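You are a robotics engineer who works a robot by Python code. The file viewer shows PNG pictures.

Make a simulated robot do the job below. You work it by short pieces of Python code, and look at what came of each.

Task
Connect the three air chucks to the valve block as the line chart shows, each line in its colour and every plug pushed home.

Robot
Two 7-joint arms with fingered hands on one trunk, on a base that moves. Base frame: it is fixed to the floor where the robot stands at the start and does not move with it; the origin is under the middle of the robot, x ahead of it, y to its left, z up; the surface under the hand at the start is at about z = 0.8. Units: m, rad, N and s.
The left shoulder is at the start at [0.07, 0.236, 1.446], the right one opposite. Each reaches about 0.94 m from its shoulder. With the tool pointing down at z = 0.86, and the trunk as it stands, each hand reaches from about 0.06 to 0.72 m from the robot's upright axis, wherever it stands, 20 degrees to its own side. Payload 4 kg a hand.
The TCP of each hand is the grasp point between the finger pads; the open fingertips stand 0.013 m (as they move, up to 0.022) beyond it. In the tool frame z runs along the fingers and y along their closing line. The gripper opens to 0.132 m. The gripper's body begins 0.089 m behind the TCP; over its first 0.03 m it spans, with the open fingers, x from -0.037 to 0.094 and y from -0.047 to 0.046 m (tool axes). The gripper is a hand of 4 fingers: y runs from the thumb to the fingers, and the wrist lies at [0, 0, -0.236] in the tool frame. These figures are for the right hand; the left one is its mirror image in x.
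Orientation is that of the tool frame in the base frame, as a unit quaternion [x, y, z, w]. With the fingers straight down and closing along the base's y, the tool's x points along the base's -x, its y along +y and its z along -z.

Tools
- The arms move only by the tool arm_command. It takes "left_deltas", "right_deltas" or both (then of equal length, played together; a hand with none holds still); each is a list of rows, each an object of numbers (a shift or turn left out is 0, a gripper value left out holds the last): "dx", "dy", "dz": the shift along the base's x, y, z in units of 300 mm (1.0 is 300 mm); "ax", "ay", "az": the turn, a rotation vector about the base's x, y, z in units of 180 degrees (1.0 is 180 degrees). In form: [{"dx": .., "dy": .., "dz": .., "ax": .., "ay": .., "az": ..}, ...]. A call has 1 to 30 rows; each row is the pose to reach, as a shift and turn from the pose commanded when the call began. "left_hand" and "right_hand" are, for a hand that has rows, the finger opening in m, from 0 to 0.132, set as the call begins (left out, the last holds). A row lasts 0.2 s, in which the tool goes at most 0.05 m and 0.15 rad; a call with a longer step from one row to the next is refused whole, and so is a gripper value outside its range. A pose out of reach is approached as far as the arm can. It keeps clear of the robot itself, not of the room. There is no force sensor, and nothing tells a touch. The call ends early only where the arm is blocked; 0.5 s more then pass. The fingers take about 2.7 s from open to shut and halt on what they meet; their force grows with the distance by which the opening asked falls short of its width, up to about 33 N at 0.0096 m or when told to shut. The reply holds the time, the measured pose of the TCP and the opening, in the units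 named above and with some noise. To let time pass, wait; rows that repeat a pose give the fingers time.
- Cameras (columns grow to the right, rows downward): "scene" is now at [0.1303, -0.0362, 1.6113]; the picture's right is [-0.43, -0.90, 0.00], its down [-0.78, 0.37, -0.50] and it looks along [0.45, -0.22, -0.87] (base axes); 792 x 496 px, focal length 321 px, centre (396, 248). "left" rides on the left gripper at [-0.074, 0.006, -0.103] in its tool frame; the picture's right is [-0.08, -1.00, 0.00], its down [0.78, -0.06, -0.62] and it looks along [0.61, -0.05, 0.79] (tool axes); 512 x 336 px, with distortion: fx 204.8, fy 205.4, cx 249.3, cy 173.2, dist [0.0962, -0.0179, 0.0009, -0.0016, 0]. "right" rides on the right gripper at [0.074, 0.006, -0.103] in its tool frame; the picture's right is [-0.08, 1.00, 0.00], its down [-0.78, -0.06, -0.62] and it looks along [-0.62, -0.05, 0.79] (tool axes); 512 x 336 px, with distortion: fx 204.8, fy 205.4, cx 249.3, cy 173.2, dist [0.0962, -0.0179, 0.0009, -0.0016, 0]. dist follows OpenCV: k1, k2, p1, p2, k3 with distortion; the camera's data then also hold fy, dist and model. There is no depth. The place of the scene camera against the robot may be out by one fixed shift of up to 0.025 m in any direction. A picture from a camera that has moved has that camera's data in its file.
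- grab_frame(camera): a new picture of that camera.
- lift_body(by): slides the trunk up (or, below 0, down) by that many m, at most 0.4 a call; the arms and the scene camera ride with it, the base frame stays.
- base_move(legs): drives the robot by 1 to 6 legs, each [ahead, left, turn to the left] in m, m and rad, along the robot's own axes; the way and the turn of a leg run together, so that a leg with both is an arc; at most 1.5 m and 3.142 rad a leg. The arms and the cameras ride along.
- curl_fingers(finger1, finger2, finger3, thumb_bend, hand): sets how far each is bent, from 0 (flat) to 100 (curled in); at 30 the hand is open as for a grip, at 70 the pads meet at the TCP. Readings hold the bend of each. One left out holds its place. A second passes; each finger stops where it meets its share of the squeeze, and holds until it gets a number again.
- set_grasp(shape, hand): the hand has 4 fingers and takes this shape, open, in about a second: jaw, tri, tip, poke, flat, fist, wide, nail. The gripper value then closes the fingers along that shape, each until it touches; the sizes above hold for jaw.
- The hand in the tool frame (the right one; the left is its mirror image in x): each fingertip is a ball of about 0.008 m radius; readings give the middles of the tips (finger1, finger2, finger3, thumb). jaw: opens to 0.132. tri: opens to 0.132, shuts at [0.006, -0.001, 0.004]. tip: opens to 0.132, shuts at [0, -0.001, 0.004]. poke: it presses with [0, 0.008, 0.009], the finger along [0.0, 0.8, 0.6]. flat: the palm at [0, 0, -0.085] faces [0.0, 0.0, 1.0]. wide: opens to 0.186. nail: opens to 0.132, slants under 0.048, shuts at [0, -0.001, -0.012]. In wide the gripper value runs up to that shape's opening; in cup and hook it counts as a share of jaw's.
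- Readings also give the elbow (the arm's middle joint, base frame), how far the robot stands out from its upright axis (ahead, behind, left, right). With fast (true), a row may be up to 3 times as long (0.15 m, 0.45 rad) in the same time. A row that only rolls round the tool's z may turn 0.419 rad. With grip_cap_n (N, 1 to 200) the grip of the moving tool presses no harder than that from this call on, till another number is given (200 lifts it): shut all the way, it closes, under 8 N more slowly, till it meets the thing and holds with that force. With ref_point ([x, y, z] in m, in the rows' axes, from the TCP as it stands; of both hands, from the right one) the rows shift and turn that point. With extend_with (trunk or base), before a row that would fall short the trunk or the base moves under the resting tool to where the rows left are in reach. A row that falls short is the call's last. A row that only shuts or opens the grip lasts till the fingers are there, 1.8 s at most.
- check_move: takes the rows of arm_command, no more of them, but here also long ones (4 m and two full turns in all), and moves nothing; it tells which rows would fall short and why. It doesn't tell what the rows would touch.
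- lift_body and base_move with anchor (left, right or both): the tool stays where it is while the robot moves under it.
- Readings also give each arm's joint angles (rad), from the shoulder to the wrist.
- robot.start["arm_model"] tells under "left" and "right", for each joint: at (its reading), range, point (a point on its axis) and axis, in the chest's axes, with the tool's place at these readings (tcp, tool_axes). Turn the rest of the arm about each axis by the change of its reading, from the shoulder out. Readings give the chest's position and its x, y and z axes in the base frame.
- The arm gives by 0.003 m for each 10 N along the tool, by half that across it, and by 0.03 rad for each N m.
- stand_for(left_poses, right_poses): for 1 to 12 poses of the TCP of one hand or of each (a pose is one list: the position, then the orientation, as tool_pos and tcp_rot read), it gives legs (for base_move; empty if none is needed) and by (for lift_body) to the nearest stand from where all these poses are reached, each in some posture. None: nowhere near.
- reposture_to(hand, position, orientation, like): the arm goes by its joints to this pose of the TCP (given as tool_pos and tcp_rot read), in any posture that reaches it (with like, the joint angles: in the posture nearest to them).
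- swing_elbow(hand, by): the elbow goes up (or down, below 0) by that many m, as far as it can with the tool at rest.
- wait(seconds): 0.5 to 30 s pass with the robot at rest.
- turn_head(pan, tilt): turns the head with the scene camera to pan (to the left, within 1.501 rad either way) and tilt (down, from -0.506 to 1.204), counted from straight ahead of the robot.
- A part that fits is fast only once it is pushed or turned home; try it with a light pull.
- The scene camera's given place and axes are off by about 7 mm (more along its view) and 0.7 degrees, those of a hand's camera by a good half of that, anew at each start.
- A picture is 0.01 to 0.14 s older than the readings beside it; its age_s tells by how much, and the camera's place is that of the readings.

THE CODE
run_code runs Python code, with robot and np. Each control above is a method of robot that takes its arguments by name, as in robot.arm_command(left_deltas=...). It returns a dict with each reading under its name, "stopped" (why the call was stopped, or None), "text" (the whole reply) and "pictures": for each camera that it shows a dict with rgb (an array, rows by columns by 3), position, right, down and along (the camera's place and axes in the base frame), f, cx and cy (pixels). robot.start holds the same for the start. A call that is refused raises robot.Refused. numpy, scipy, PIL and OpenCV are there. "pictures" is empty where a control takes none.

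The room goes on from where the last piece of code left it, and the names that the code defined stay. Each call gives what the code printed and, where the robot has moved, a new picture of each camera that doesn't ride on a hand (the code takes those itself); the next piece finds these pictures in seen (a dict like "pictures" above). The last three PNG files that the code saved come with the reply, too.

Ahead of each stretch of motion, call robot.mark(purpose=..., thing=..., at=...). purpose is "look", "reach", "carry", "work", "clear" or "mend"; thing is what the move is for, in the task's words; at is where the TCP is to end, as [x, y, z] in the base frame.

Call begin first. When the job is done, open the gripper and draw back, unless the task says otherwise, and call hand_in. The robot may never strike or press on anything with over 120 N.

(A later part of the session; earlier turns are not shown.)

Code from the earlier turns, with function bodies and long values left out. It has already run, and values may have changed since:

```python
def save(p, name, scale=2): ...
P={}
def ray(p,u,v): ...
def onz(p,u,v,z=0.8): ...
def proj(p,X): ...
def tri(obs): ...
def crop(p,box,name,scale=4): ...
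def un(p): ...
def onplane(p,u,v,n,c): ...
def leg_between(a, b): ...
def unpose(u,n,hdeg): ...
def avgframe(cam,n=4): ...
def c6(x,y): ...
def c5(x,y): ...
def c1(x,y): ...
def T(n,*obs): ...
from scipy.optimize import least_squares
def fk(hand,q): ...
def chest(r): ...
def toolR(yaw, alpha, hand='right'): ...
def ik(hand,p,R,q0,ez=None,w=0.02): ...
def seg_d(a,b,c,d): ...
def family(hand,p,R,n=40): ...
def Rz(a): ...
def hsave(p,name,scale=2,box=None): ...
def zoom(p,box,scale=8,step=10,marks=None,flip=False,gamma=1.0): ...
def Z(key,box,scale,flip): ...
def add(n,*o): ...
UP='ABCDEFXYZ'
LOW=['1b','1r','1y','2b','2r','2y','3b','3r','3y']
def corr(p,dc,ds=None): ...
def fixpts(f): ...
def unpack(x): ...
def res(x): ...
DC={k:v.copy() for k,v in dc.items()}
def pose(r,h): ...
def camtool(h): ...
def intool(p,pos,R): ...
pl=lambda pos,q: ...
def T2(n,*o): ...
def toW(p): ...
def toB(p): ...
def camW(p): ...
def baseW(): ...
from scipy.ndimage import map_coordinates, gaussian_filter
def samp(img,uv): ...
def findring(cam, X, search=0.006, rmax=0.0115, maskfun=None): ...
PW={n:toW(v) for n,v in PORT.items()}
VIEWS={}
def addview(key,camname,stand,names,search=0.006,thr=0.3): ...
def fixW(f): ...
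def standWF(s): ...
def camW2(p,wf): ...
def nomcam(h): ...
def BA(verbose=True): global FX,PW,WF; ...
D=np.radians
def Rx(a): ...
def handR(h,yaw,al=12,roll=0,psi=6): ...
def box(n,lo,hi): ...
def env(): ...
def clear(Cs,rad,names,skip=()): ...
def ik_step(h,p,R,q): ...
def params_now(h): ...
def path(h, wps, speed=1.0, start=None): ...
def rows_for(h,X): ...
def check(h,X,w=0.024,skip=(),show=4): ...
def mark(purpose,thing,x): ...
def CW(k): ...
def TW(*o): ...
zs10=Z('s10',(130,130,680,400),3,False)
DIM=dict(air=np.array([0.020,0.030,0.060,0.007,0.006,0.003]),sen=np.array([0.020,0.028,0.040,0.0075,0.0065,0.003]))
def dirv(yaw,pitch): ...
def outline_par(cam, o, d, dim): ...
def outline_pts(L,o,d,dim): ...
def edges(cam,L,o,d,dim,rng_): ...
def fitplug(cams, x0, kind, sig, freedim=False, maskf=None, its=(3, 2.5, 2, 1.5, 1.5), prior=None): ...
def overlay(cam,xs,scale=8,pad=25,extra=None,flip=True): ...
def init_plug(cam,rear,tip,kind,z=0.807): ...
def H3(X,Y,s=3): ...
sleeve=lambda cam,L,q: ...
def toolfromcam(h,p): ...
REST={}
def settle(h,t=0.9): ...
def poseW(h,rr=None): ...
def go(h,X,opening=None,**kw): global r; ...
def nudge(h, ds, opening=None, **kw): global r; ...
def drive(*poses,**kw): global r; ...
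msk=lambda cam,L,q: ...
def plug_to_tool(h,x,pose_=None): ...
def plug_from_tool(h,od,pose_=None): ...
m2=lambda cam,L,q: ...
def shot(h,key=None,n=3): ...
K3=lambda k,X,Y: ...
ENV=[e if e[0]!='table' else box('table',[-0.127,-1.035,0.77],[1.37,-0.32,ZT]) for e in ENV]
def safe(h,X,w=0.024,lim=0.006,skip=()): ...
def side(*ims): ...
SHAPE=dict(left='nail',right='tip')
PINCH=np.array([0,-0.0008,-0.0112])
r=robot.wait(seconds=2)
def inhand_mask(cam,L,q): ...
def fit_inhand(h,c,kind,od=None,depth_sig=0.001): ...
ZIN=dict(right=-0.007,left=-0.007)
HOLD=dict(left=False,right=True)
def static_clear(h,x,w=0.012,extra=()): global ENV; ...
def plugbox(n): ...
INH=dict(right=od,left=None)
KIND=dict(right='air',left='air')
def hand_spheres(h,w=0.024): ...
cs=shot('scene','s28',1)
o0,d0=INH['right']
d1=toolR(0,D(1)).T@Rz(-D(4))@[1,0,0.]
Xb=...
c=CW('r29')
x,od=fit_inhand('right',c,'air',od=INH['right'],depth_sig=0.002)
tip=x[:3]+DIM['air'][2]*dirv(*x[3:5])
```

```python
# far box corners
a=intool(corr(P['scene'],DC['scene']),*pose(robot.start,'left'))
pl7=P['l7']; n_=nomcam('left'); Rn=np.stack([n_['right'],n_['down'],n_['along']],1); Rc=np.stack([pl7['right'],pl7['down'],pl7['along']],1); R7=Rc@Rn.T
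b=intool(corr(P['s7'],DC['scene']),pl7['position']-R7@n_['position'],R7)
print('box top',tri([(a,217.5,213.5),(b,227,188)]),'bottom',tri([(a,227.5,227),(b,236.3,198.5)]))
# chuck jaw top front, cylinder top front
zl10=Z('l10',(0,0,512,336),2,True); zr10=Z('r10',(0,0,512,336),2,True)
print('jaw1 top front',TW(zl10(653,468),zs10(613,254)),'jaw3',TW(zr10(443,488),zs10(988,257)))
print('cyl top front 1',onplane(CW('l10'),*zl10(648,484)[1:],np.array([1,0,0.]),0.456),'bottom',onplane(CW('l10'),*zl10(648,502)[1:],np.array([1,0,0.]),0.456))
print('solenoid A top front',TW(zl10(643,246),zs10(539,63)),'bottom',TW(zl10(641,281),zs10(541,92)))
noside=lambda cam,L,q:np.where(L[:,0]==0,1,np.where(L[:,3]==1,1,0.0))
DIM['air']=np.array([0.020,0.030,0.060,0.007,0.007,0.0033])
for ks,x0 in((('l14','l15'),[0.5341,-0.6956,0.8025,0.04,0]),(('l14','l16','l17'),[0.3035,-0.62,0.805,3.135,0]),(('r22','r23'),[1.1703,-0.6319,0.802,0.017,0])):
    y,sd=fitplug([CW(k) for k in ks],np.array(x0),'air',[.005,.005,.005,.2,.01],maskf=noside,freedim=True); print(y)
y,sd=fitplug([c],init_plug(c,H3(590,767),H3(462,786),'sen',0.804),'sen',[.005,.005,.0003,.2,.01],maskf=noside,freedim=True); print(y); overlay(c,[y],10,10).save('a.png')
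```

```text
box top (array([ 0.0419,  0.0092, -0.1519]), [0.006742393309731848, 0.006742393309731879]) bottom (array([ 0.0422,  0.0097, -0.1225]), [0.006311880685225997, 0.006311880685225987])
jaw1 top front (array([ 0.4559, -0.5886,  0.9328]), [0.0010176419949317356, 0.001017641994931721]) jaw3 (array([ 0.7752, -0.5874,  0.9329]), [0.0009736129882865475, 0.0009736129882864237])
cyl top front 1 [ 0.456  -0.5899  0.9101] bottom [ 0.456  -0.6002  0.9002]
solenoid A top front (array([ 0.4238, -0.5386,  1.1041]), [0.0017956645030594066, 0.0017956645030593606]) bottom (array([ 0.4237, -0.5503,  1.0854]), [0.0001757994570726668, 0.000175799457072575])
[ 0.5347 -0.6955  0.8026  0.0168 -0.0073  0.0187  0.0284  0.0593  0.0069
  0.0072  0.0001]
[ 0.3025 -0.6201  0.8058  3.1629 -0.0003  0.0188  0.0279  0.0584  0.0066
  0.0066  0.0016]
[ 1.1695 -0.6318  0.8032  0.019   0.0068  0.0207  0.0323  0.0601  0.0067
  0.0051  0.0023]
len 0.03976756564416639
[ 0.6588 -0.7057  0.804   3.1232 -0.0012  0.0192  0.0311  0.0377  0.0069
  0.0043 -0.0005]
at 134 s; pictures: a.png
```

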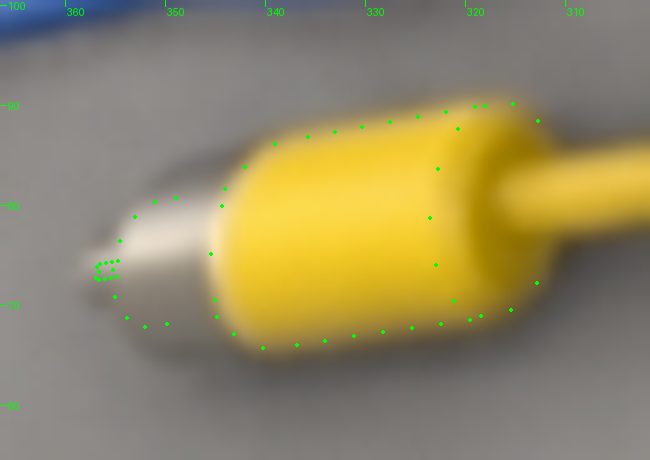

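```python
DIM['air']=np.array([0.0195,0.029,0.0593,0.0069,0.0069,0.0032]); DIM['sen']=np.array([0.0195,0.029,0.039,0.0069,0.0069,0.0032])
ENV=[e for e in ENV if e[0] not in('chuck','solenoids')]+[box('solenoids',[0.41,-0.55,1.089],[0.68,-0.505,1.113])]
for u in(0.456,0.616,0.776): ENV+=[box('chuck',[u-.03,-0.598,0.897],[u+.03,-0.515,0.918]),box('chuck',[u-.041,-0.585,0.897],[u+.041,-0.515,0.918]),box('jaw',[u-.007,-0.589,0.918],[u+.007,-0.55,0.935]),box('jaw',[u-.035,-0.555,0.918],[u+.035,-0.53,0.935])]
_hs3=hand_spheres
def hand_spheres(h,w=0.024):
    A,names=_hs3(h,w); A=A.copy()
    for i,n in enumerate(names):
        if n=='box': A[i,0]=np.sign(A[i,0])*0.039; A[i,2]=min(A[i,2],-0.13)
    return A,names
ZIN=dict(right=-0.004,left=-0.004)
def fit_inhand(h,c,kind,od=None,depth_sig=0.001,ang_sig=0.1,quiet=False):
    p,R=poseW(h); s_=-1 if h=='right' else 1
    if od is None: od=(np.array([-s_*0.006,-0.002,ZIN[h]]),np.array([s_,0,0.]))
    x0=plug_from_tool(h,od)
    def prior(y):
        o,d=plug_to_tool(h,y,(p,R)); t=(0-o[0])/d[0]; return [((o+t*d)[2]-ZIN[h])/depth_sig,d[2]/ang_sig]
    x,sd=fitplug([c],x0,kind,[.006,.006,.006,.15,.15],maskf=inhand_mask,prior=prior,its=(4,3,2,1.5,1.5))
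    od=plug_to_tool(h,x,(p,R)); t=-od[0][0]/od[1][0]
    if not quiet: print('in hand: s',round(t,4),'at',od[0]+t*od[1],'alpha',round(np.degrees(np.arctan2(od[1][2],abs(od[1][0]))),1),'psi',round(np.degrees(-np.arcsin(od[1][1])),1),'| yaw,pitch',np.round(np.degrees(x[3:5]),1))
    return x,od
def inhand_angles(od): return np.degrees(np.arctan2(od[1][2],abs(od[1][0]))),np.degrees(-np.arcsin(od[1][1]))
def port_seen(c,port,x=None):
    mf=None
    if x is not None:
        L=DIM[KIND[c['hand']]][2] if 'hand' in c else x[7]
        a,b=proj(c,[x[:3]+x[6]*dirv(*x[3:5]),x[:3]+x[7]*dirv(*x[3:5])]); cc=proj(c,[x[:3]+0.01*dirv(*x[3:5])])[0]
        def dseg(uv,a,b):
            t=np.clip((uv-a)@(b-a)/((b-a)@(b-a)),0,1); return np.linalg.norm(uv-a-t[:,None]*(b-a),axis=1)
        mf=lambda uv:(dseg(uv,a,b)>7)&(dseg(uv,cc,a)>14)
    uv,d,q=findring(c,PW[port],0.004,maskfun=mf); return PW[port]+[d[0]/1000,0,d[1]/1000],q
def pose_for_tip(h,tipW,roll,dal=0,dpsi=0):
    o,d=INH[h]; al,ps=inhand_angles(INH[h]); a=np.array([90,al+dal,roll,ps+dpsi]); R0=handR(h,90,al,roll,ps)
    t=-o[0]/d[0]; g=o+t*d; gW=tipW-np.array([0,DIM[KIND[h]][2]-t,0]); R=handR(h,*a)
    return np.r_[gW-R@g+R@PINCH,a]
x,od=fit_inhand('right',c,'air',od=INH['right'],ang_sig=0.02); INH['right']=od
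pt,q=port_seen(c,'3b',x); tip=x[:3]+x[7]*dirv(*x[3:5]); print(pt,q,'tip-port',(tip-pt)*1000)
X=path('right',[pose_for_tip('right',pt+[0,-0.004,0],24)],speed=0.3)
if safe('right',X,0.012,0.002):
    mark('work','blue air hose plug',X[-1]); go('right',X)
    c=shot('right','r30'); x,od=fit_inhand('right',c,'air',od=INH['right'],ang_sig=0.02)
    pt,q=port_seen(c,'3b',x); tip=x[:3]+x[7]*dirv(*x[3:5]); print(pt,q,'tip-port',(tip-pt)*1000)
    side(zoom(c,(220,140,275,245),10,flip=True,gamma=0.7),overlay(c,[x],10,12,extra=proj(c,[pt]))).save('a.png')
```

```text
in hand: s 0.008 at [ 0.     -0.0028 -0.0035] alpha 0.4 psi -0.2 | yaw,pitch [93.3  3.2]
[ 0.7287 -0.61    0.8435] 0.019916055460176923 tip-port [  2.6686 -17.3621   0.3741]
rows 4 ikerr 0.0002 q [ 1.18  0.33 -2.03  1.31 -0.57  0.02  0.96] elb [ 1.04 -0.78  1.3 ] | blocks:plug@3 4, table:thumb@0 29, chuck:palm@3 29, jaw:box@3 32
t=135.4 right [ 0.7304 -0.6657  0.8519 90.1451  0.2857 23.8798 -0.2469] err mm [ 0.3 -0.4  0.5] w 0.0058 elb [ 1.05 -0.79  1.3 ] q [ 1.18  0.34 -2.02  1.34 -0.57 -0.    0.96] []
in hand: s 0.0081 at [ 0.     -0.0029 -0.0032] alpha 1.3 psi -1.0 | yaw,pitch [91.2 -0.6]
[ 0.7295 -0.61    0.845 ] 0.02991541845208211 tip-port [-1.4951 -4.4495 -1.7138]
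at 136 s; pictures: scene, a.png
```

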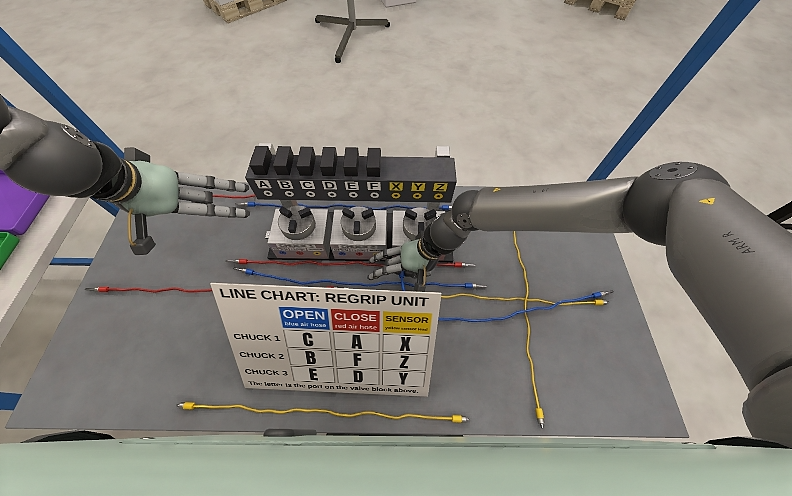

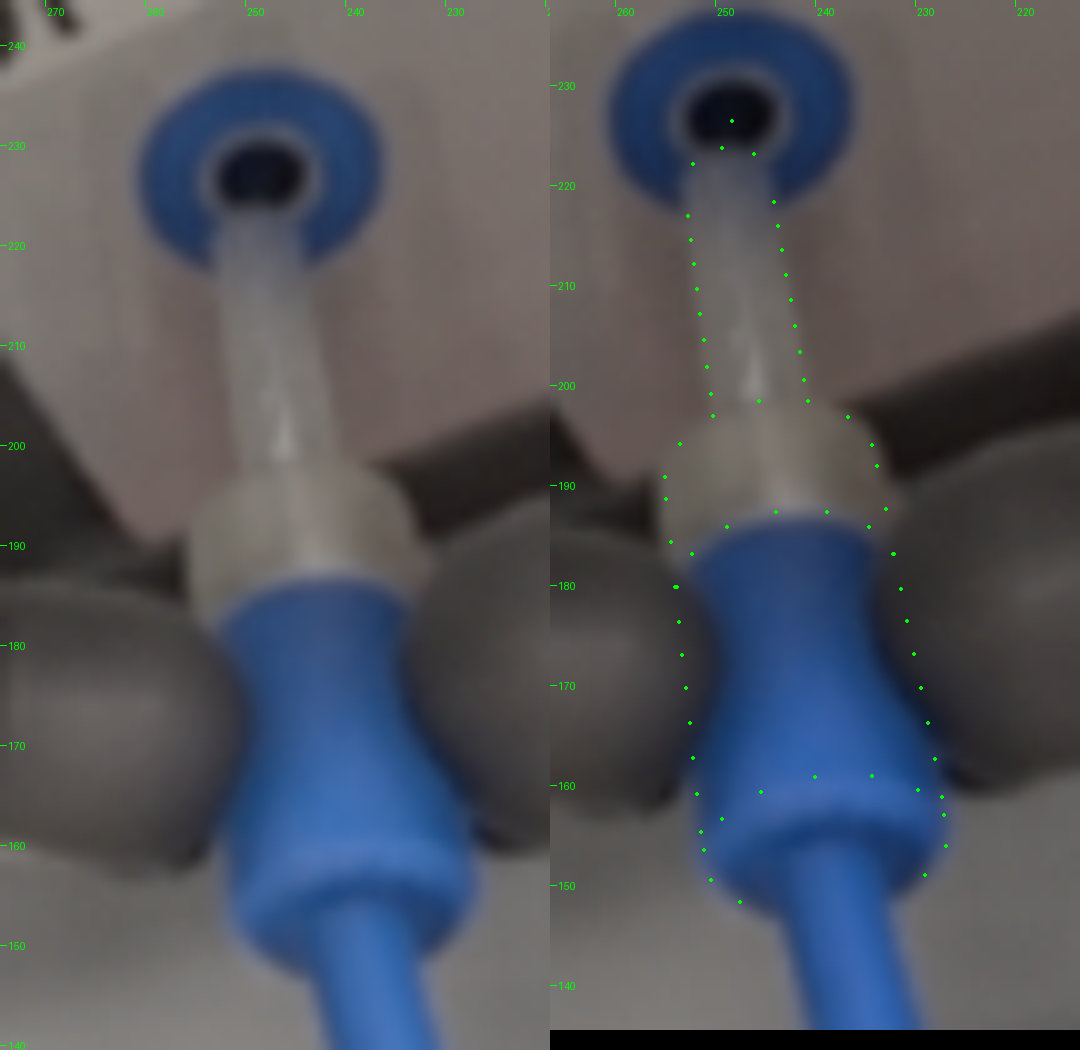

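```python
def plugmask(c,x):
    a,b=proj(c,[x[:3]+x[6]*dirv(*x[3:5]),x[:3]+x[7]*dirv(*x[3:5])]); cc=proj(c,[x[:3]+0.01*dirv(*x[3:5])])[0]
    def dseg(uv,a,b):
        t=np.clip((uv-a)@(b-a)/((b-a)@(b-a)),0,1); return np.linalg.norm(uv-a-t[:,None]*(b-a),axis=1)
    return lambda uv:(dseg(uv,a,b)>7)&(dseg(uv,cc,a)>15)
def localize(c,key,ports,x=None,thr=0.12,search=0.004):
    # returns the offset to add to things measured with camera c, to bring them on the fixture's frame
    obs={}; mf=plugmask(c,x) if x is not None else None
    for n in ports:
        uv0=proj(c,PW[n])[0]
        if not(12<uv0[0]<500 and 12<uv0[1]<324): continue
        uv,d,q=findring(c,PW[n],search,maskfun=mf)
        if q<thr and np.abs(d).max()<search*1000+1.5: obs[n]=uv
    if key: VIEWS[key]['obs']=obs
    if not obs: print('no rings'); return np.zeros(3)
    Xs=np.array([PW[n] for n in obs]); uv=np.array(list(obs.values()))
    s=least_squares(lambda t:np.r_[((proj(c,Xs-t/1000)-uv)/0.2).ravel(),t/np.array([3,1.0,1.5])],np.zeros(3))
    print('rings',list(obs),'offset mm',np.round(s.x,1),'res',np.round(np.abs(s.fun[:-3]).max()*0.2,2)); return s.x/1000
def neighbours(port):
    row=LOW if port in LOW else list(UP); i=row.index(port); return row[max(0,i-3):i+4]
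NK=[100]
def gauge(h,port,pic=True,ang_sig=0.03):
    NK[0]+=1; key=h[0]+str(NK[0]); c=shot(h,key)
    x,od=fit_inhand(h,c,KIND[h],od=INH[h],ang_sig=ang_sig); INH[h]=od
    off=localize(c,key,neighbours(port),x); e=x[:3]+x[7]*dirv(*x[3:5])+off-PW[port]
    print(key,'tip-port mm',np.round(e*1000,1))
    if pic:
        im=overlay(c,[x],7,20,extra=proj(c,[PW[port]-off])); M=np.vstack([proj(c,outline_pts(outline_par(c,x[:3],dirv(*x[3:5]),x[5:]),x[:3],dirv(*x[3:5]),x[5:])[0]),proj(c,[PW[port]-off])])
        lo=np.floor(M.min(0)-20).astype(int); hi=np.ceil(M.max(0)+20).astype(int)
        side(zoom(c,(lo[0],lo[1],hi[0],hi[1]),7,flip=True,gamma=0.7),im).save('a.png')
    return e,off,x,c
e,off,x,c=gauge('right','3b',False)
d=np.array([-e[0],0,-e[2]])
nudge('right',[d,d+[0,-e[1]*0.5,0],d+[0,-e[1],0],d+[0,-e[1]+0.002,0],d+[0,-e[1]+0.004,0]])
e,off,x,c=gauge('right','3b')
```

```text
in hand: s 0.0082 at [ 0.     -0.0028 -0.0033] alpha 1.4 psi -1.0 | yaw,pitch [91.3 -0.7]
rings ['3b', '3r'] offset mm [ 0.6 -0.6 -1.2] res 0.07
r101 tip-port mm [-1.4 -5.2 -1.4]
t=137.4 right [ 0.7313 -0.6555  0.8522 90.0962  0.4048 23.8567 -0.2469] asked [1.4 9.2 1.4] moved [ 0.9 10.2  0.3] w 0.0058 None []
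in hand: s 0.0095 at [ 0.     -0.0024 -0.0036] alpha -3.4 psi -1.0 | yaw,pitch [89.3  3.8]
rings ['3b', '3r'] offset mm [ 1.1 -0.7 -0.9] res 0.2
r102 tip-port mm [1.5 3.5 3.7]
at 138 s; pictures: scene, a.png
```

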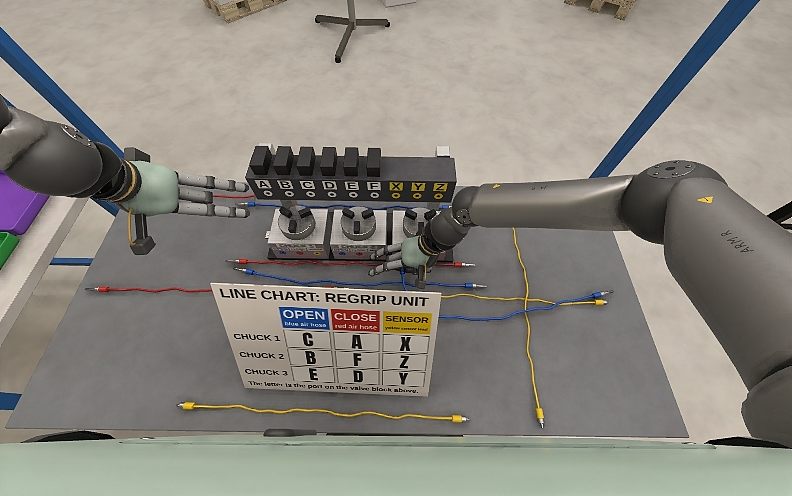

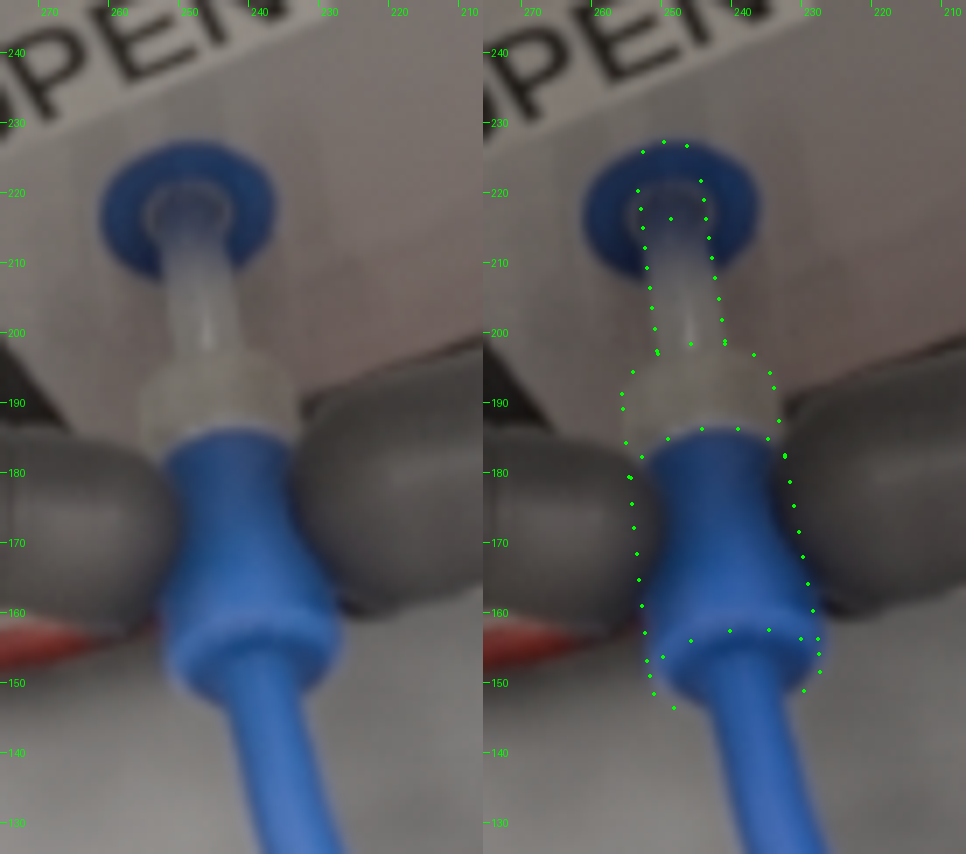

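```python
def inhand_mask(cam,L,q):
    w=np.where(L[:,0]==0,np.where(L[:,3]==1,0.7,0.5),np.where(L[:,3]==1,0.8,0.4))
    if INSIDE[0]: w=w*np.where(L[:,0]==2,0,1)
    return w
INSIDE=[True]
INH['right']=(np.array([0.0082,-0.0029,-0.0035]),np.array([-0.9996,0.017,0.02]))
nudge('right',[(0,0.003,0),(0,0.006,0),(0,0.009,0)])
e,off,x,c=gauge('right','3b'); print(r['right_fingertips'])
print(static_clear('right',params_now('right')))
```

```text
t=138.4 right [ 0.7319 -0.6484  0.8513 90.1633  0.2518 23.8564 -0.2469] asked [0. 9. 0.] moved [ 0.6  7.1 -1. ] w 0.0058 None []
in hand: s 0.0107 at [ 0.     -0.0025 -0.0041] alpha -1.3 psi -1.2 | yaw,pitch [90.4  1.8]
rings ['3b', '3r'] offset mm [ 0.6 -0.1 -0.1] res 0.22
r103 tip-port mm [ 0.9 10.1  2. ]
[[0.0226, 0.0777, 0.0039], [0.0, 0.0095, -0.0101], [-0.0234, 0.0773, 0.0037], [0.0003, -0.0154, -0.0132]]
blocks:plug -10, chuck:palm 13, jaw:box 20, chuck:palm 25, chuck:f3 29
at 138 s; pictures: scene, a.png
```

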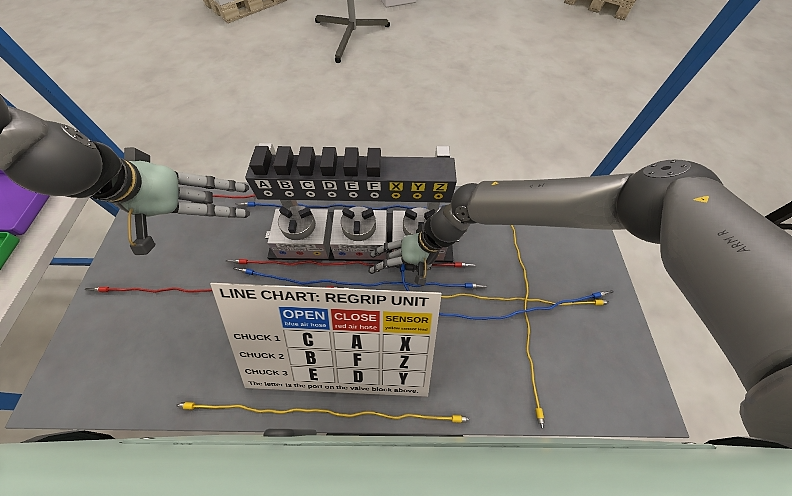

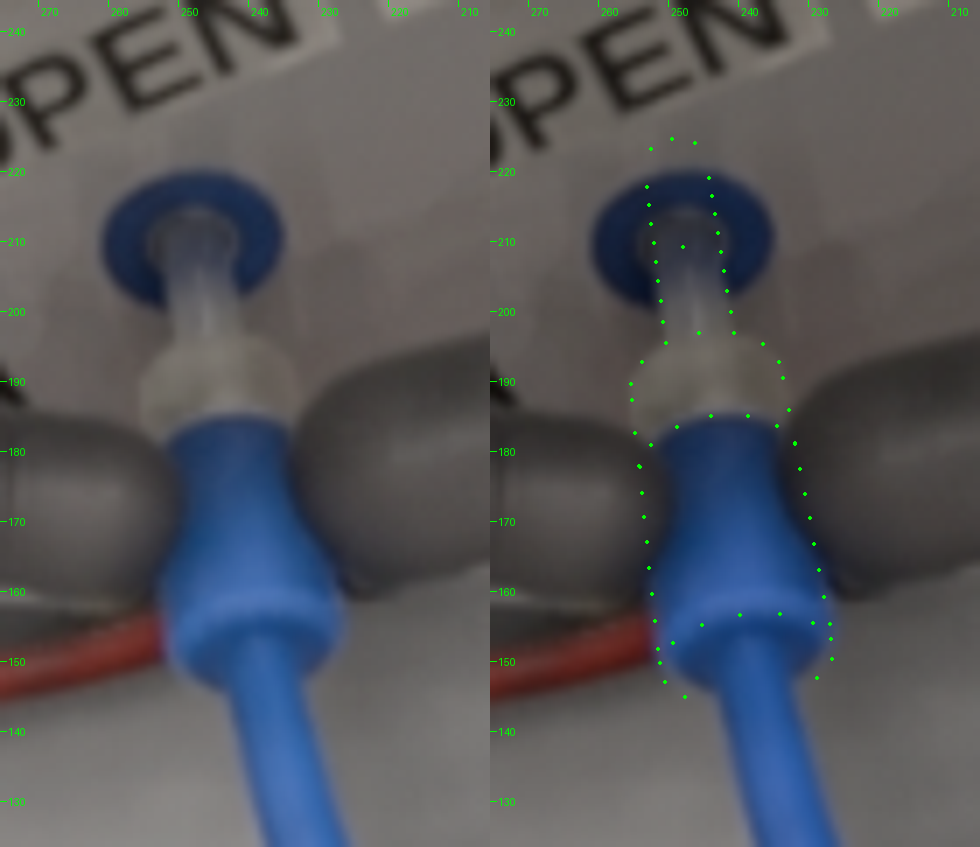

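```python
r=robot.curl_fingers(finger3=0,hand='right'); REST.clear(); settle('right')
print(r['time_s'],r['right_bend'],r['right_fingertips'],r['right_grip_width'],r['right_shape'])
e,off,x,c=gauge('right','3b'); hsave(c,'r.png',2)
```

```text
139.3 [27.0, 74.0, 7.0, 90.0] [[0.0226, 0.0777, 0.0039], [0.0, 0.0095, -0.0101], [-0.0229, 0.0966, -0.0086], [0.0003, -0.0154, -0.0132]] 0.0819 fingers
in hand: s 0.0105 at [ 0.     -0.0024 -0.0036] alpha -1.0 psi -0.3 | yaw,pitch [89.6  1.3]
rings ['3b', '3r'] offset mm [ 0.5 -0.2  0.1] res 0.21
r104 tip-port mm [ 1.2 10.3  1.4]
at 139 s; pictures: scene, a.png, r.png
```

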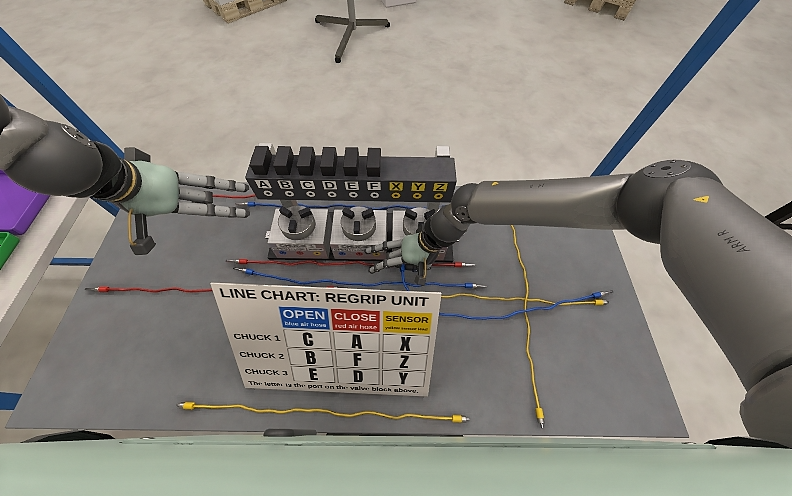

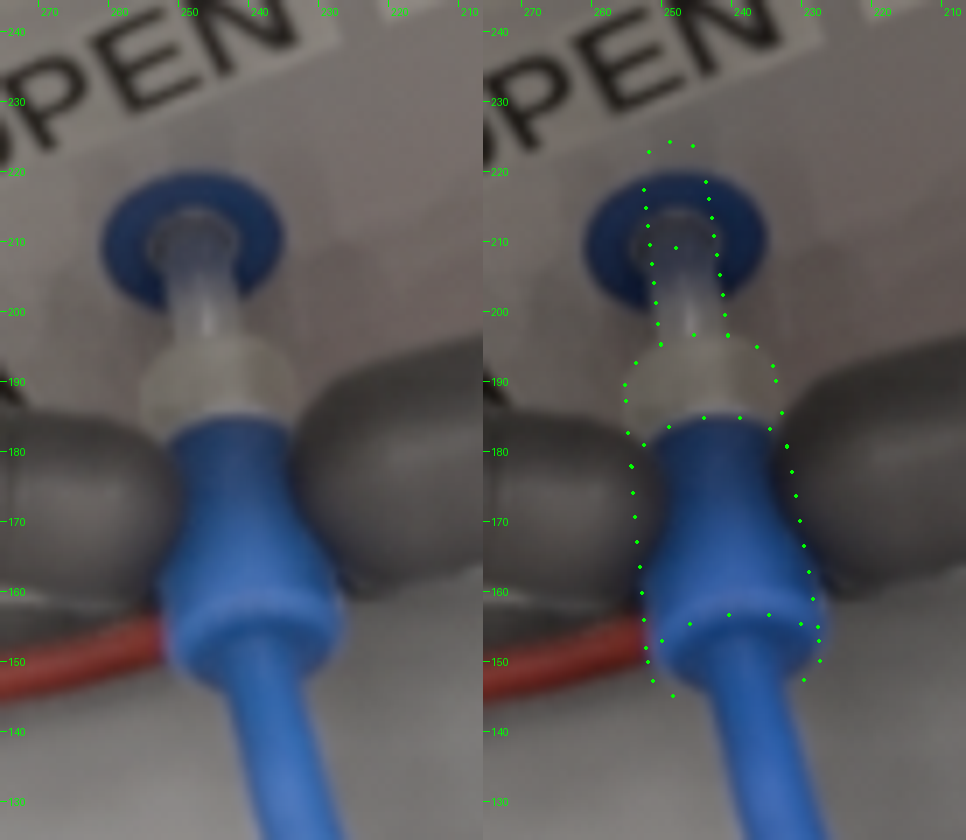

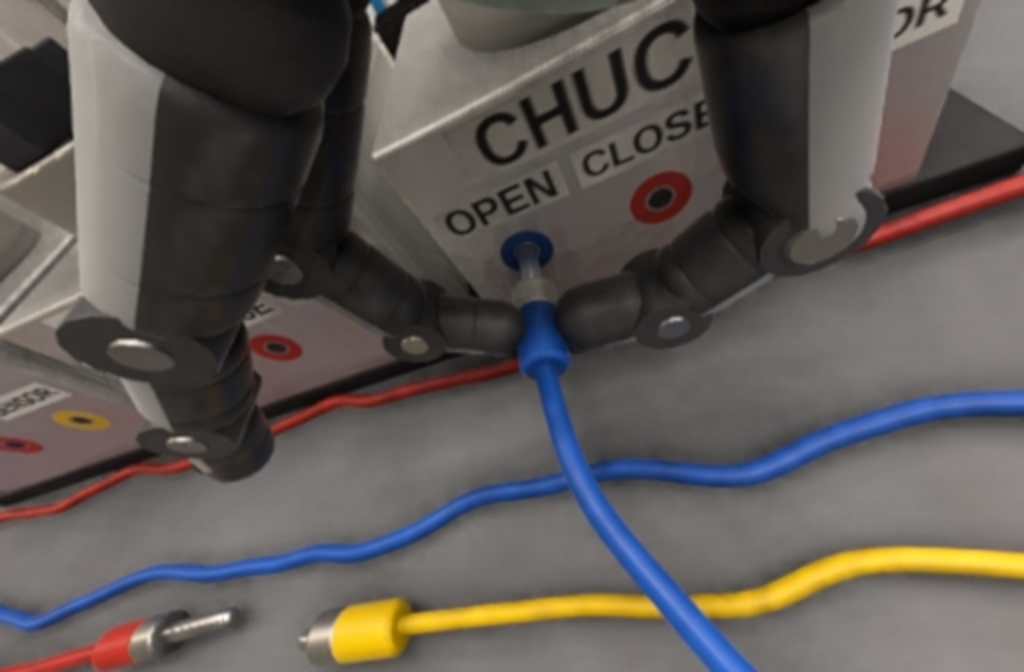

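```python
FOUT={}
def hand_spheres(h,w=0.024):
    s_=1 if h=='right' else -1; S=[]; names=[]
    def chain(pts,name):
        for a,b in zip(pts,pts[1:]):
            for t in np.linspace(0,1,4): S.append(np.array(a)*(1-t)+np.array(b)*t); names.append(name)
    if w>0.046 or SHAPE[h]=='tip':
        d=(w-0.029)/2
        chain([(0,-0.025-d,0.004,.010),(0,-0.039-.8*d,-0.013,.011),(0,-0.057-.3*d,-0.043,.013),(0,-0.04,-0.09,.018)],'thumb')
        chain([(0,0.0226+d,0.005,.009),(0,0.036+.7*d,-0.012,.010),(0,0.046+.2*d,-0.045,.012),(0,0.033,-0.085,.012)],'f2')
    else:
        d=(w-0.022)/2
        chain([(0,-0.0208-d,-0.012,.010),(0,-0.041-d,-0.017,.011),(0,-0.06-.6*d,-0.046,.013),(0,-0.04,-0.09,.018)],'thumb')
        chain([(0,0.0193+d,-0.011,.009),(0,0.039+d,-0.015,.010),(0,0.058+.6*d,-0.043,.012),(0,0.033,-0.085,.012)],'f2')
    for i,xx,n in((0,0.023,'f1'),(2,-0.023,'f3')):
        y=FOUT.get(n,r[h+'_fingertips'][i][1]); k=np.clip((y-0.077)/(0.102-0.077),0,1)
        A0=np.array([(xx,0.077,0.004,.008),(xx,0.066,-0.016,.010),(xx,0.053,-0.047,.012),(xx,0.033,-0.085,.012)]); A1=np.array([(xx,0.102,-0.012,.008),(xx,0.085,-0.027,.010),(xx,0.06,-0.052,.012),(xx,0.033,-0.085,.012)])
        chain(list(A0*(1-k)+A1*k),n)
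    for x_ in(-.016,.016):
        for z in(-.108,-.125):
            S.append(np.array((x_,0.024,z,.021))); S.append(np.array((x_,0.0,z,.021))); S.append(np.array((x_*0.5,-0.028,z,.024))); names+=['palm']*3
    chain([(0.04,0.006,-0.12,.012),(0.079,0.006,-0.107,.017)],'cam'); chain([(-0.039,0.003,-0.13,.014),(-0.039,0.003,-0.155,.014)],'box'); chain([(0,0,-.14,.04),(0,0,-.236,.042)],'wrist')
    A=np.array(S,float); A[:,0]*=s_
    if HOLD[h] and not INSIDE[0]:
        o,d=INH[h]; L=DIM[KIND[h]][2]
        A=np.vstack([A,[[*(o+d*t),rr] for t,rr in((0.01,.007),(0.024,.006),((L+0.03)/2,.003),(L-0.003,.003))]]); names=names+['plug']*4
    return A,names
FOUT['f3']=0.101
GP=np.array([0,-0.0026,-0.004])
def pose_at(h,gW,al,ro,ps):
    R=handR(h,90,al,ro,ps); return np.r_[gW-R@GP+R@PINCH,90,al,ro,ps]
for port,nb in(('3b',['2y','2r']),('2y',['2r','2b']),('D',['C','B']),('Y',['X','F'])):
  for al,ro,ps in[(0,38,0),(8,35,0),(12,33,0),(12,24,5),(14,28,4),(20,28,3)]:
    print(port,al,ro,ps,static_clear('right',pose_at('right',PW[port]+[0,-0.021,0],al,ro,ps),0.006,extra=[plugbox(k) for k in nb]))
```

```text
3b 0 38 0 blocks:palm -6, chuck:palm -2, chuck:f3 4, jaw:palm 6, chuck:palm 10
3b 8 35 0 chuck:f3 4, blocks:f3 6, chuck:f3 13, chuck:f3 16, jaw:box 19
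3b 12 33 0 chuck:f3 5, blocks:f3 5, chuck:f3 17, chuck:f3 19, plug2y:f1 21
3b 12 24 5 blocks:f3 1, chuck:f3 13, plug2y:f1 14, chuck:palm 21, chuck:f3 26
3b 14 28 4 blocks:f3 2, chuck:f3 12, plug2y:f1 17, chuck:palm 25, chuck:f3 25
3b 20 28 3 blocks:f3 3, chuck:f3 11, plug2y:f1 14, chuck:f3 24, plate:thumb 28
2y 0 38 0 blocks:palm -6, chuck:f3 -2, chuck:palm 1, jaw:f3 8, chuck:f3 11
2y 8 35 0 chuck:f3 3, blocks:f3 6, jaw:f3 13, chuck:palm 16, chuck:f3 16
2y 12 33 0 chuck:f3 4, blocks:f3 5, jaw:f3 15, chuck:f3 17, plug2r:f2 18
2y 12 24 5 blocks:f3 1, plug2r:f2 12, chuck:f3 13, plug2b:f1 16, jaw:f3 23
2y 14 28 4 blocks:f3 2, chuck:f3 12, plug2r:f2 15, plug2b:f1 19, jaw:f3 23
2y 20 28 3 blocks:f3 3, chuck:f3 12, plug2r:f2 14, plug2b:f1 16, chuck:f3 24
D 0 38 0 bar:palm -8, solenoids:palm -6, plugC:f2 22, plugB:f1 37, postL:f3 69
D 8 35 0 solenoids:f3 1, bar:f3 4, plugC:f2 20, plugB:f1 30, postL:f3 69
D 12 33 0 solenoids:f3 2, bar:f3 3, plugC:f2 19, plugB:f1 25, postL:f3 68
D 12 24 5 bar:f3 1, solenoids:f3 10, plugC:f2 14, plugB:f1 18, postL:f3 68
D 14 28 4 bar:f3 1, solenoids:f3 9, plugC:f2 16, plugB:f1 21, postL:f3 70
D 20 28 3 bar:f3 1, solenoids:f3 9, plugC:f2 16, plugB:f1 17, postL:f3 70
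Y 0 38 0 bar:palm -7, solenoids:f3 0, plugX:f2 22, plugF:f1 37, postR:box 41
Y 8 35 0 solenoids:f3 1, bar:f3 4, plugX:f2 20, plugF:f1 30, postR:palm 58
Y 12 33 0 solenoids:f3 2, bar:f3 3, plugX:f2 19, plugF:f1 25, postR:palm 65
Y 12 24 5 bar:f3 1, solenoids:f3 11, plugX:f2 14, plugF:f1 18, postR:thumb 65
Y 14 28 4 bar:f3 1, solenoids:f3 9, plugX:f2 16, plugF:f1 21, postR:thumb 66
Y 20 28 3 bar:f3 1, solenoids:f3 9, plugX:f2 16, plugF:f1 17, postR:thumb 67
at 139 s; pictures: none, as the robot has not moved
```

```python
FOUT.clear()
def push_rows(h,dn,al,ro,ps,n=5,dxz=(0,0),lead=1.0):
    a=params_now(h); p,R=poseW(h); G=p+R@GP; X=[]
    for t in np.arange(1,n+1)/n:
        k=min(1,t*lead); ang=a[3:]*(1-k)+np.array([90,al,ro,ps])*k; R=handR(h,*ang)
        X.append(np.r_[G+np.array([dxz[0],0,dxz[1]])*k+[0,dn*t,0]-R@GP+R@PINCH,ang])
    return np.array(X)
FOUT['f3']=0.101
X=push_rows('right',0.014,10,34,1,n=6,lead=1.5)
if safe('right',X,0.006,0.001):
    go('right',X); print(r['right_fingertips'])
    e,off,x,c=gauge('right','3b',ang_sig=0.2)
```

```text
rows 6 ikerr 0.0 q [ 1.09  0.44 -1.99  1.33 -0.3  -0.01  0.83] elb [ 1.08 -0.81  1.28] | blocks:f3@1 5, chuck:f3@5 9, jaw:box@0 21, plate:thumb@5 27
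t=141.0 right [ 0.7345 -0.6353  0.8514 89.8859  9.6467 34.1663  1.    ] err mm [1.3 0.3 0.6] w 0.0821 elb [ 1.08 -0.81  1.28] q [ 1.09  0.45 -1.98  1.35 -0.3  -0.02  0.83] []
[[0.0226, 0.0777, 0.0039], [0.0, 0.0095, -0.0101], [-0.0234, 0.0995, -0.01], [0.0003, -0.0154, -0.0132]]
in hand: s 0.0109 at [ 0.     -0.0018 -0.0049] alpha -14.6 psi -2.3 | yaw,pitch [78.5 21.8]
rings ['2r', '2y', '3r'] offset mm [-0.2 -0.2 -0.2] res 0.05
r105 tip-port mm [10.7 19.6 20. ]
at 141 s; pictures: scene, a.png
```

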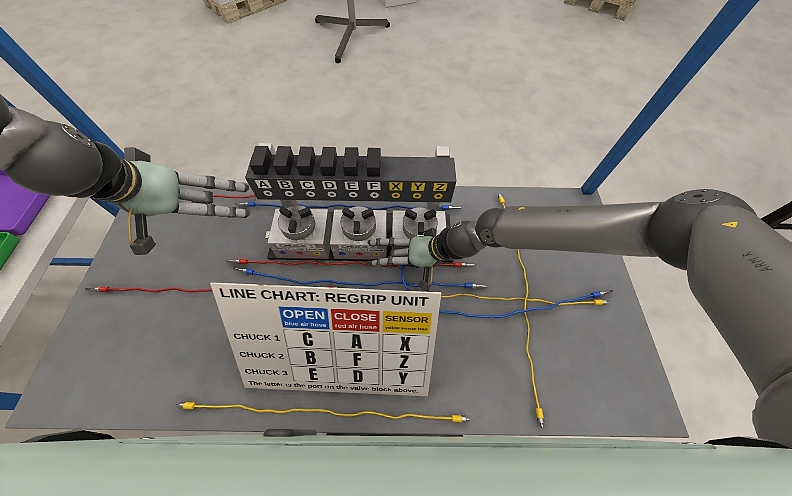

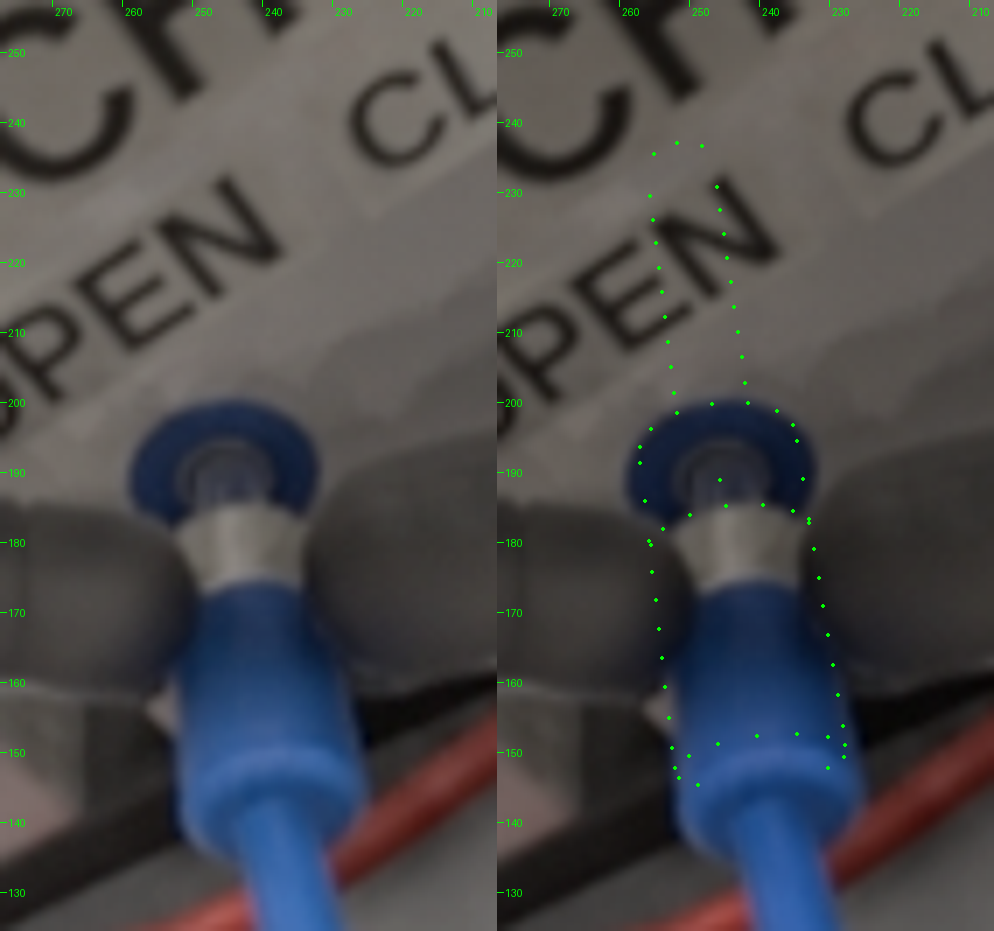

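```python
def colmask(v,col):
    v=np.asarray(v,float); R_,G_,B_=v[...,0],v[...,1],v[...,2]; s=v.sum(-1)+30
    return dict(b=(B_-(R_+G_)/2)/s*4,r=(R_-(G_+B_)/2)/s*3,y=((R_+G_)/2-B_)/s*3)[col]
def depth_of(c,port,kind,off,col):
    # slide the plug model along the port's axis; score the step in colour at the sleeve's front edge (upper side)
    img=gaussian_filter(c['rgb'].astype(float),(0.5,0.5,0)); dim=DIM[kind]; P0=PW[port]-off; d=np.array([0,1.,0])
    v=c['position']-P0; a0=np.arctan2(v[2],v[0]); an=a0+np.linspace(-0.6,0.6,7); rad=np.stack([np.cos(an),0*an,np.sin(an)],1)*dim[3]
    gs=np.arange(-0.003,0.045,0.0002)   # gap between the collar's front and the face
    prof=np.array([colmask(samp(img,proj(c,P0+rad-d*(g+dim[1]-dim[0]))),col).mean() for g in gs])
    k=6; step=prof[2*k:]-prof[:-2*k]; i=step.argmax(); return gs[i+k],step[i]
def seated(h,port,col,kind=None,pic=True,name='a.png'):
    kind=kind or('sen' if col=='y' else 'air'); NK[0]+=1; key=h[0]+str(NK[0]); c=shot(h,key)
    x=np.r_[PW[port]+[0,-0.04,0],np.pi/2,0,DIM[kind]]; x[6]=0.03; x[7]=0.04
    off=localize(c,key,neighbours(port),x); g,q=depth_of(c,port,kind,off,col)
    x=np.r_[PW[port]-off+[0,-g-DIM[kind][1],0],np.pi/2,0,DIM[kind]]; p,R=poseW(h)
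    print(key,port,'gap mm',round(g*1000,1),'q',round(q,2),'| G behind face',np.round((p+R@GP+off-PW[port])*1000,1))
    if pic:
        L=outline_par(c,x[:3],dirv(*x[3:5]),x[5:]); M=np.vstack([proj(c,outline_pts(L[L[:,0]<2],x[:3],dirv(*x[3:5]),x[5:])[0]),proj(c,[PW[port]-off])])
        lo=np.floor(M.min(0)-22).astype(int); hi=np.ceil(M.max(0)+22).astype(int); bx=(lo[0],lo[1],hi[0],hi[1])
        side(zoom(c,bx,7,flip=True,gamma=0.6),zoom(c,bx,7,flip=True,gamma=0.6,marks=M)).save(name)
    return g,off,c
g,off,c=seated('right','3b','b')
p,R=poseW('right'); G=p+R@GP+off-PW['3b']; back=-(g+0.029+0.011)-G[1]; print(back)
nudge('right',[(0,0,0)],opening=0.018,grip_cap_n=200)
X=push_rows('right',back,8,28,1,n=3,dxz=(-G[0]-0.001,-G[2]-0.0015))
if safe('right',X,0.018,0.001):
    go('right',X); print(r['right_fingertips']); g,off,c=seated('right','3b','b',name='b.png')
```

```text
rings ['2r', '2y', '3r'] offset mm [-0.2 -0.2 -0.2] res 0.06
r106 3b gap mm 13.6 q 0.72 | G behind face [  1.8 -24.2   0.9]
-0.029381085631318832
t=142.7 right [ 0.7335 -0.6346  0.8516 89.729   9.7038 34.0855  1.    ] asked [0 0 0] moved [-1.   0.7  0.2] w 0.0186 None []
rows 3 ikerr 0.0 q [ 1.12  0.42 -2.    1.41 -0.41 -0.13  0.88] elb [ 1.07 -0.8   1.29] | blocks:f3@0 9, chuck:f3@0 17, table:thumb@0 27, jaw:box@0 30
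t=143.8 right [ 0.7303 -0.6622  0.8512 90.3047  8.3857 27.9651  1.    ] err mm [0.4 1.6 1.8] w 0.0186 elb [ 1.07 -0.8   1.29] q [ 1.13  0.43 -2.02  1.44 -0.39 -0.15  0.89] []
[[0.0224, 0.1027, -0.0119], [-0.0004, 0.017, -0.011], [-0.0232, 0.1018, -0.0119], [0.0, -0.0187, -0.0132]]
rings ['2b', '2r', '3b', '3r'] offset mm [ 0.5 -1.1 -2. ] res 0.28
r107 3b gap mm 13.8 q 0.62 | G behind face [ -0.9 -52.2  -1.3]
at 144 s; pictures: scene, a.png, b.png
```

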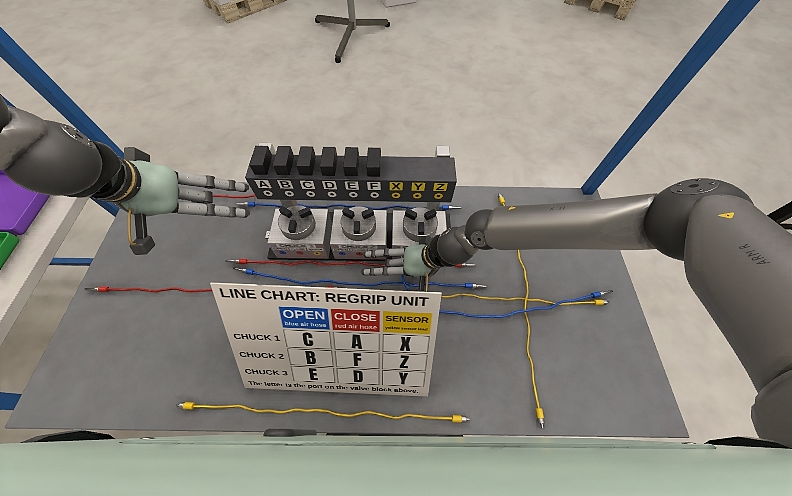

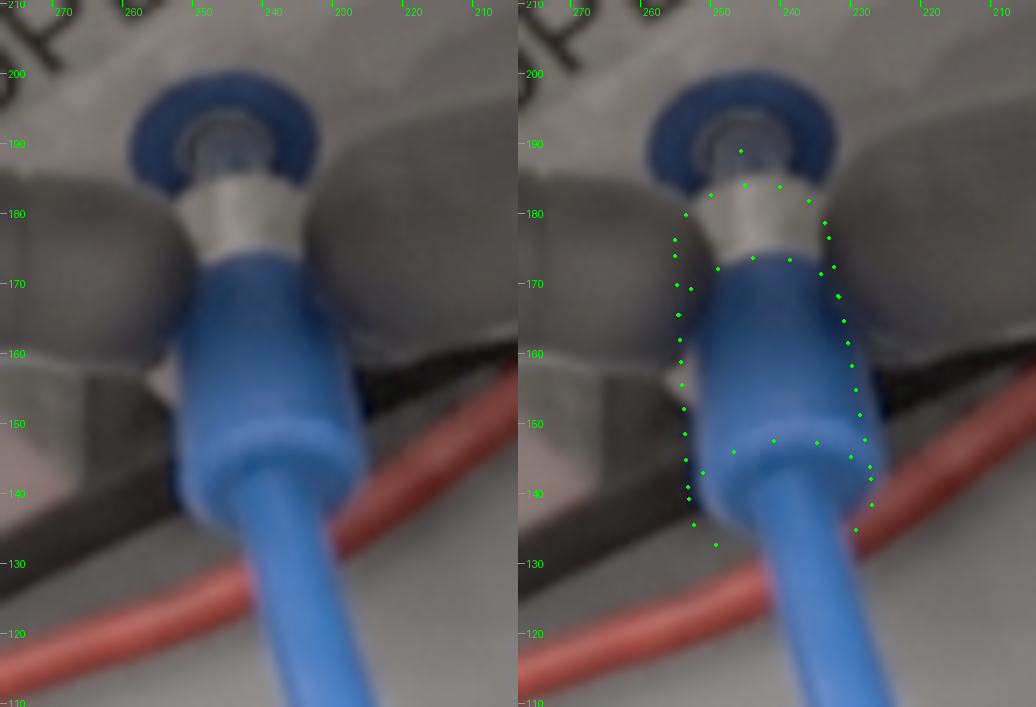

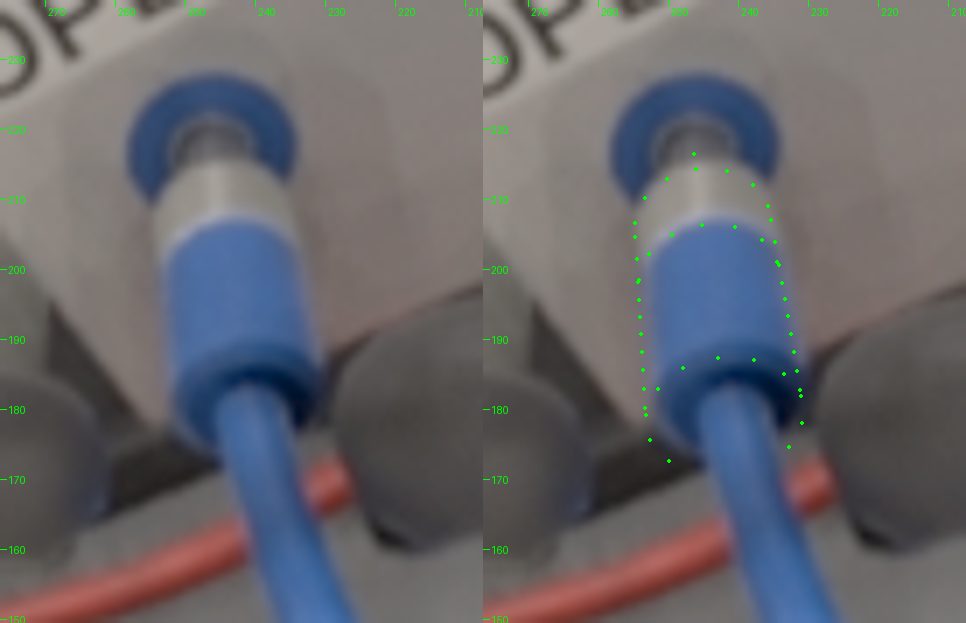

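```python
nudge('right',[(0.0012,0,0)],opening=0.0,grip_cap_n=20); print(r['right_fingertips'])
nudge('right',[(0,0.003,0),(0,0.006,0),(0,0.008,0)]); print(r['right_fingertips'])
g,off,c=seated('right','3b','b')
```

```text
t=144.5 right [ 0.7306 -0.6626  0.8511 90.3138  8.3669 27.9246  1.    ] asked [1.2 0.  0. ] moved [ 0.3 -0.5 -0.1] w 0.0075 None []
[[0.0224, 0.1027, -0.0119], [0.0002, 0.0098, -0.0105], [-0.0232, 0.1018, -0.0119], [-0.0003, -0.0133, -0.0129]]
t=146.3 right [ 0.7309 -0.6614  0.849  90.249   8.1517 27.8945  1.    ] asked [0. 8. 0.] moved [ 0.3  1.3 -2.1] w 0.0 None []
[[0.0229, 0.0809, 0.0015], [-0.0002, 0.0061, -0.0099], [-0.0229, 0.0813, 0.002], [0.0002, -0.0108, -0.0126]]
rings ['2r', '3b', '3r'] offset mm [ 0.4 -0.2 -0.5] res 0.28
r108 3b gap mm 15.2 q 0.67 | G behind face [ -0.4 -50.5  -2. ]
at 146 s; pictures: scene, a.png
```

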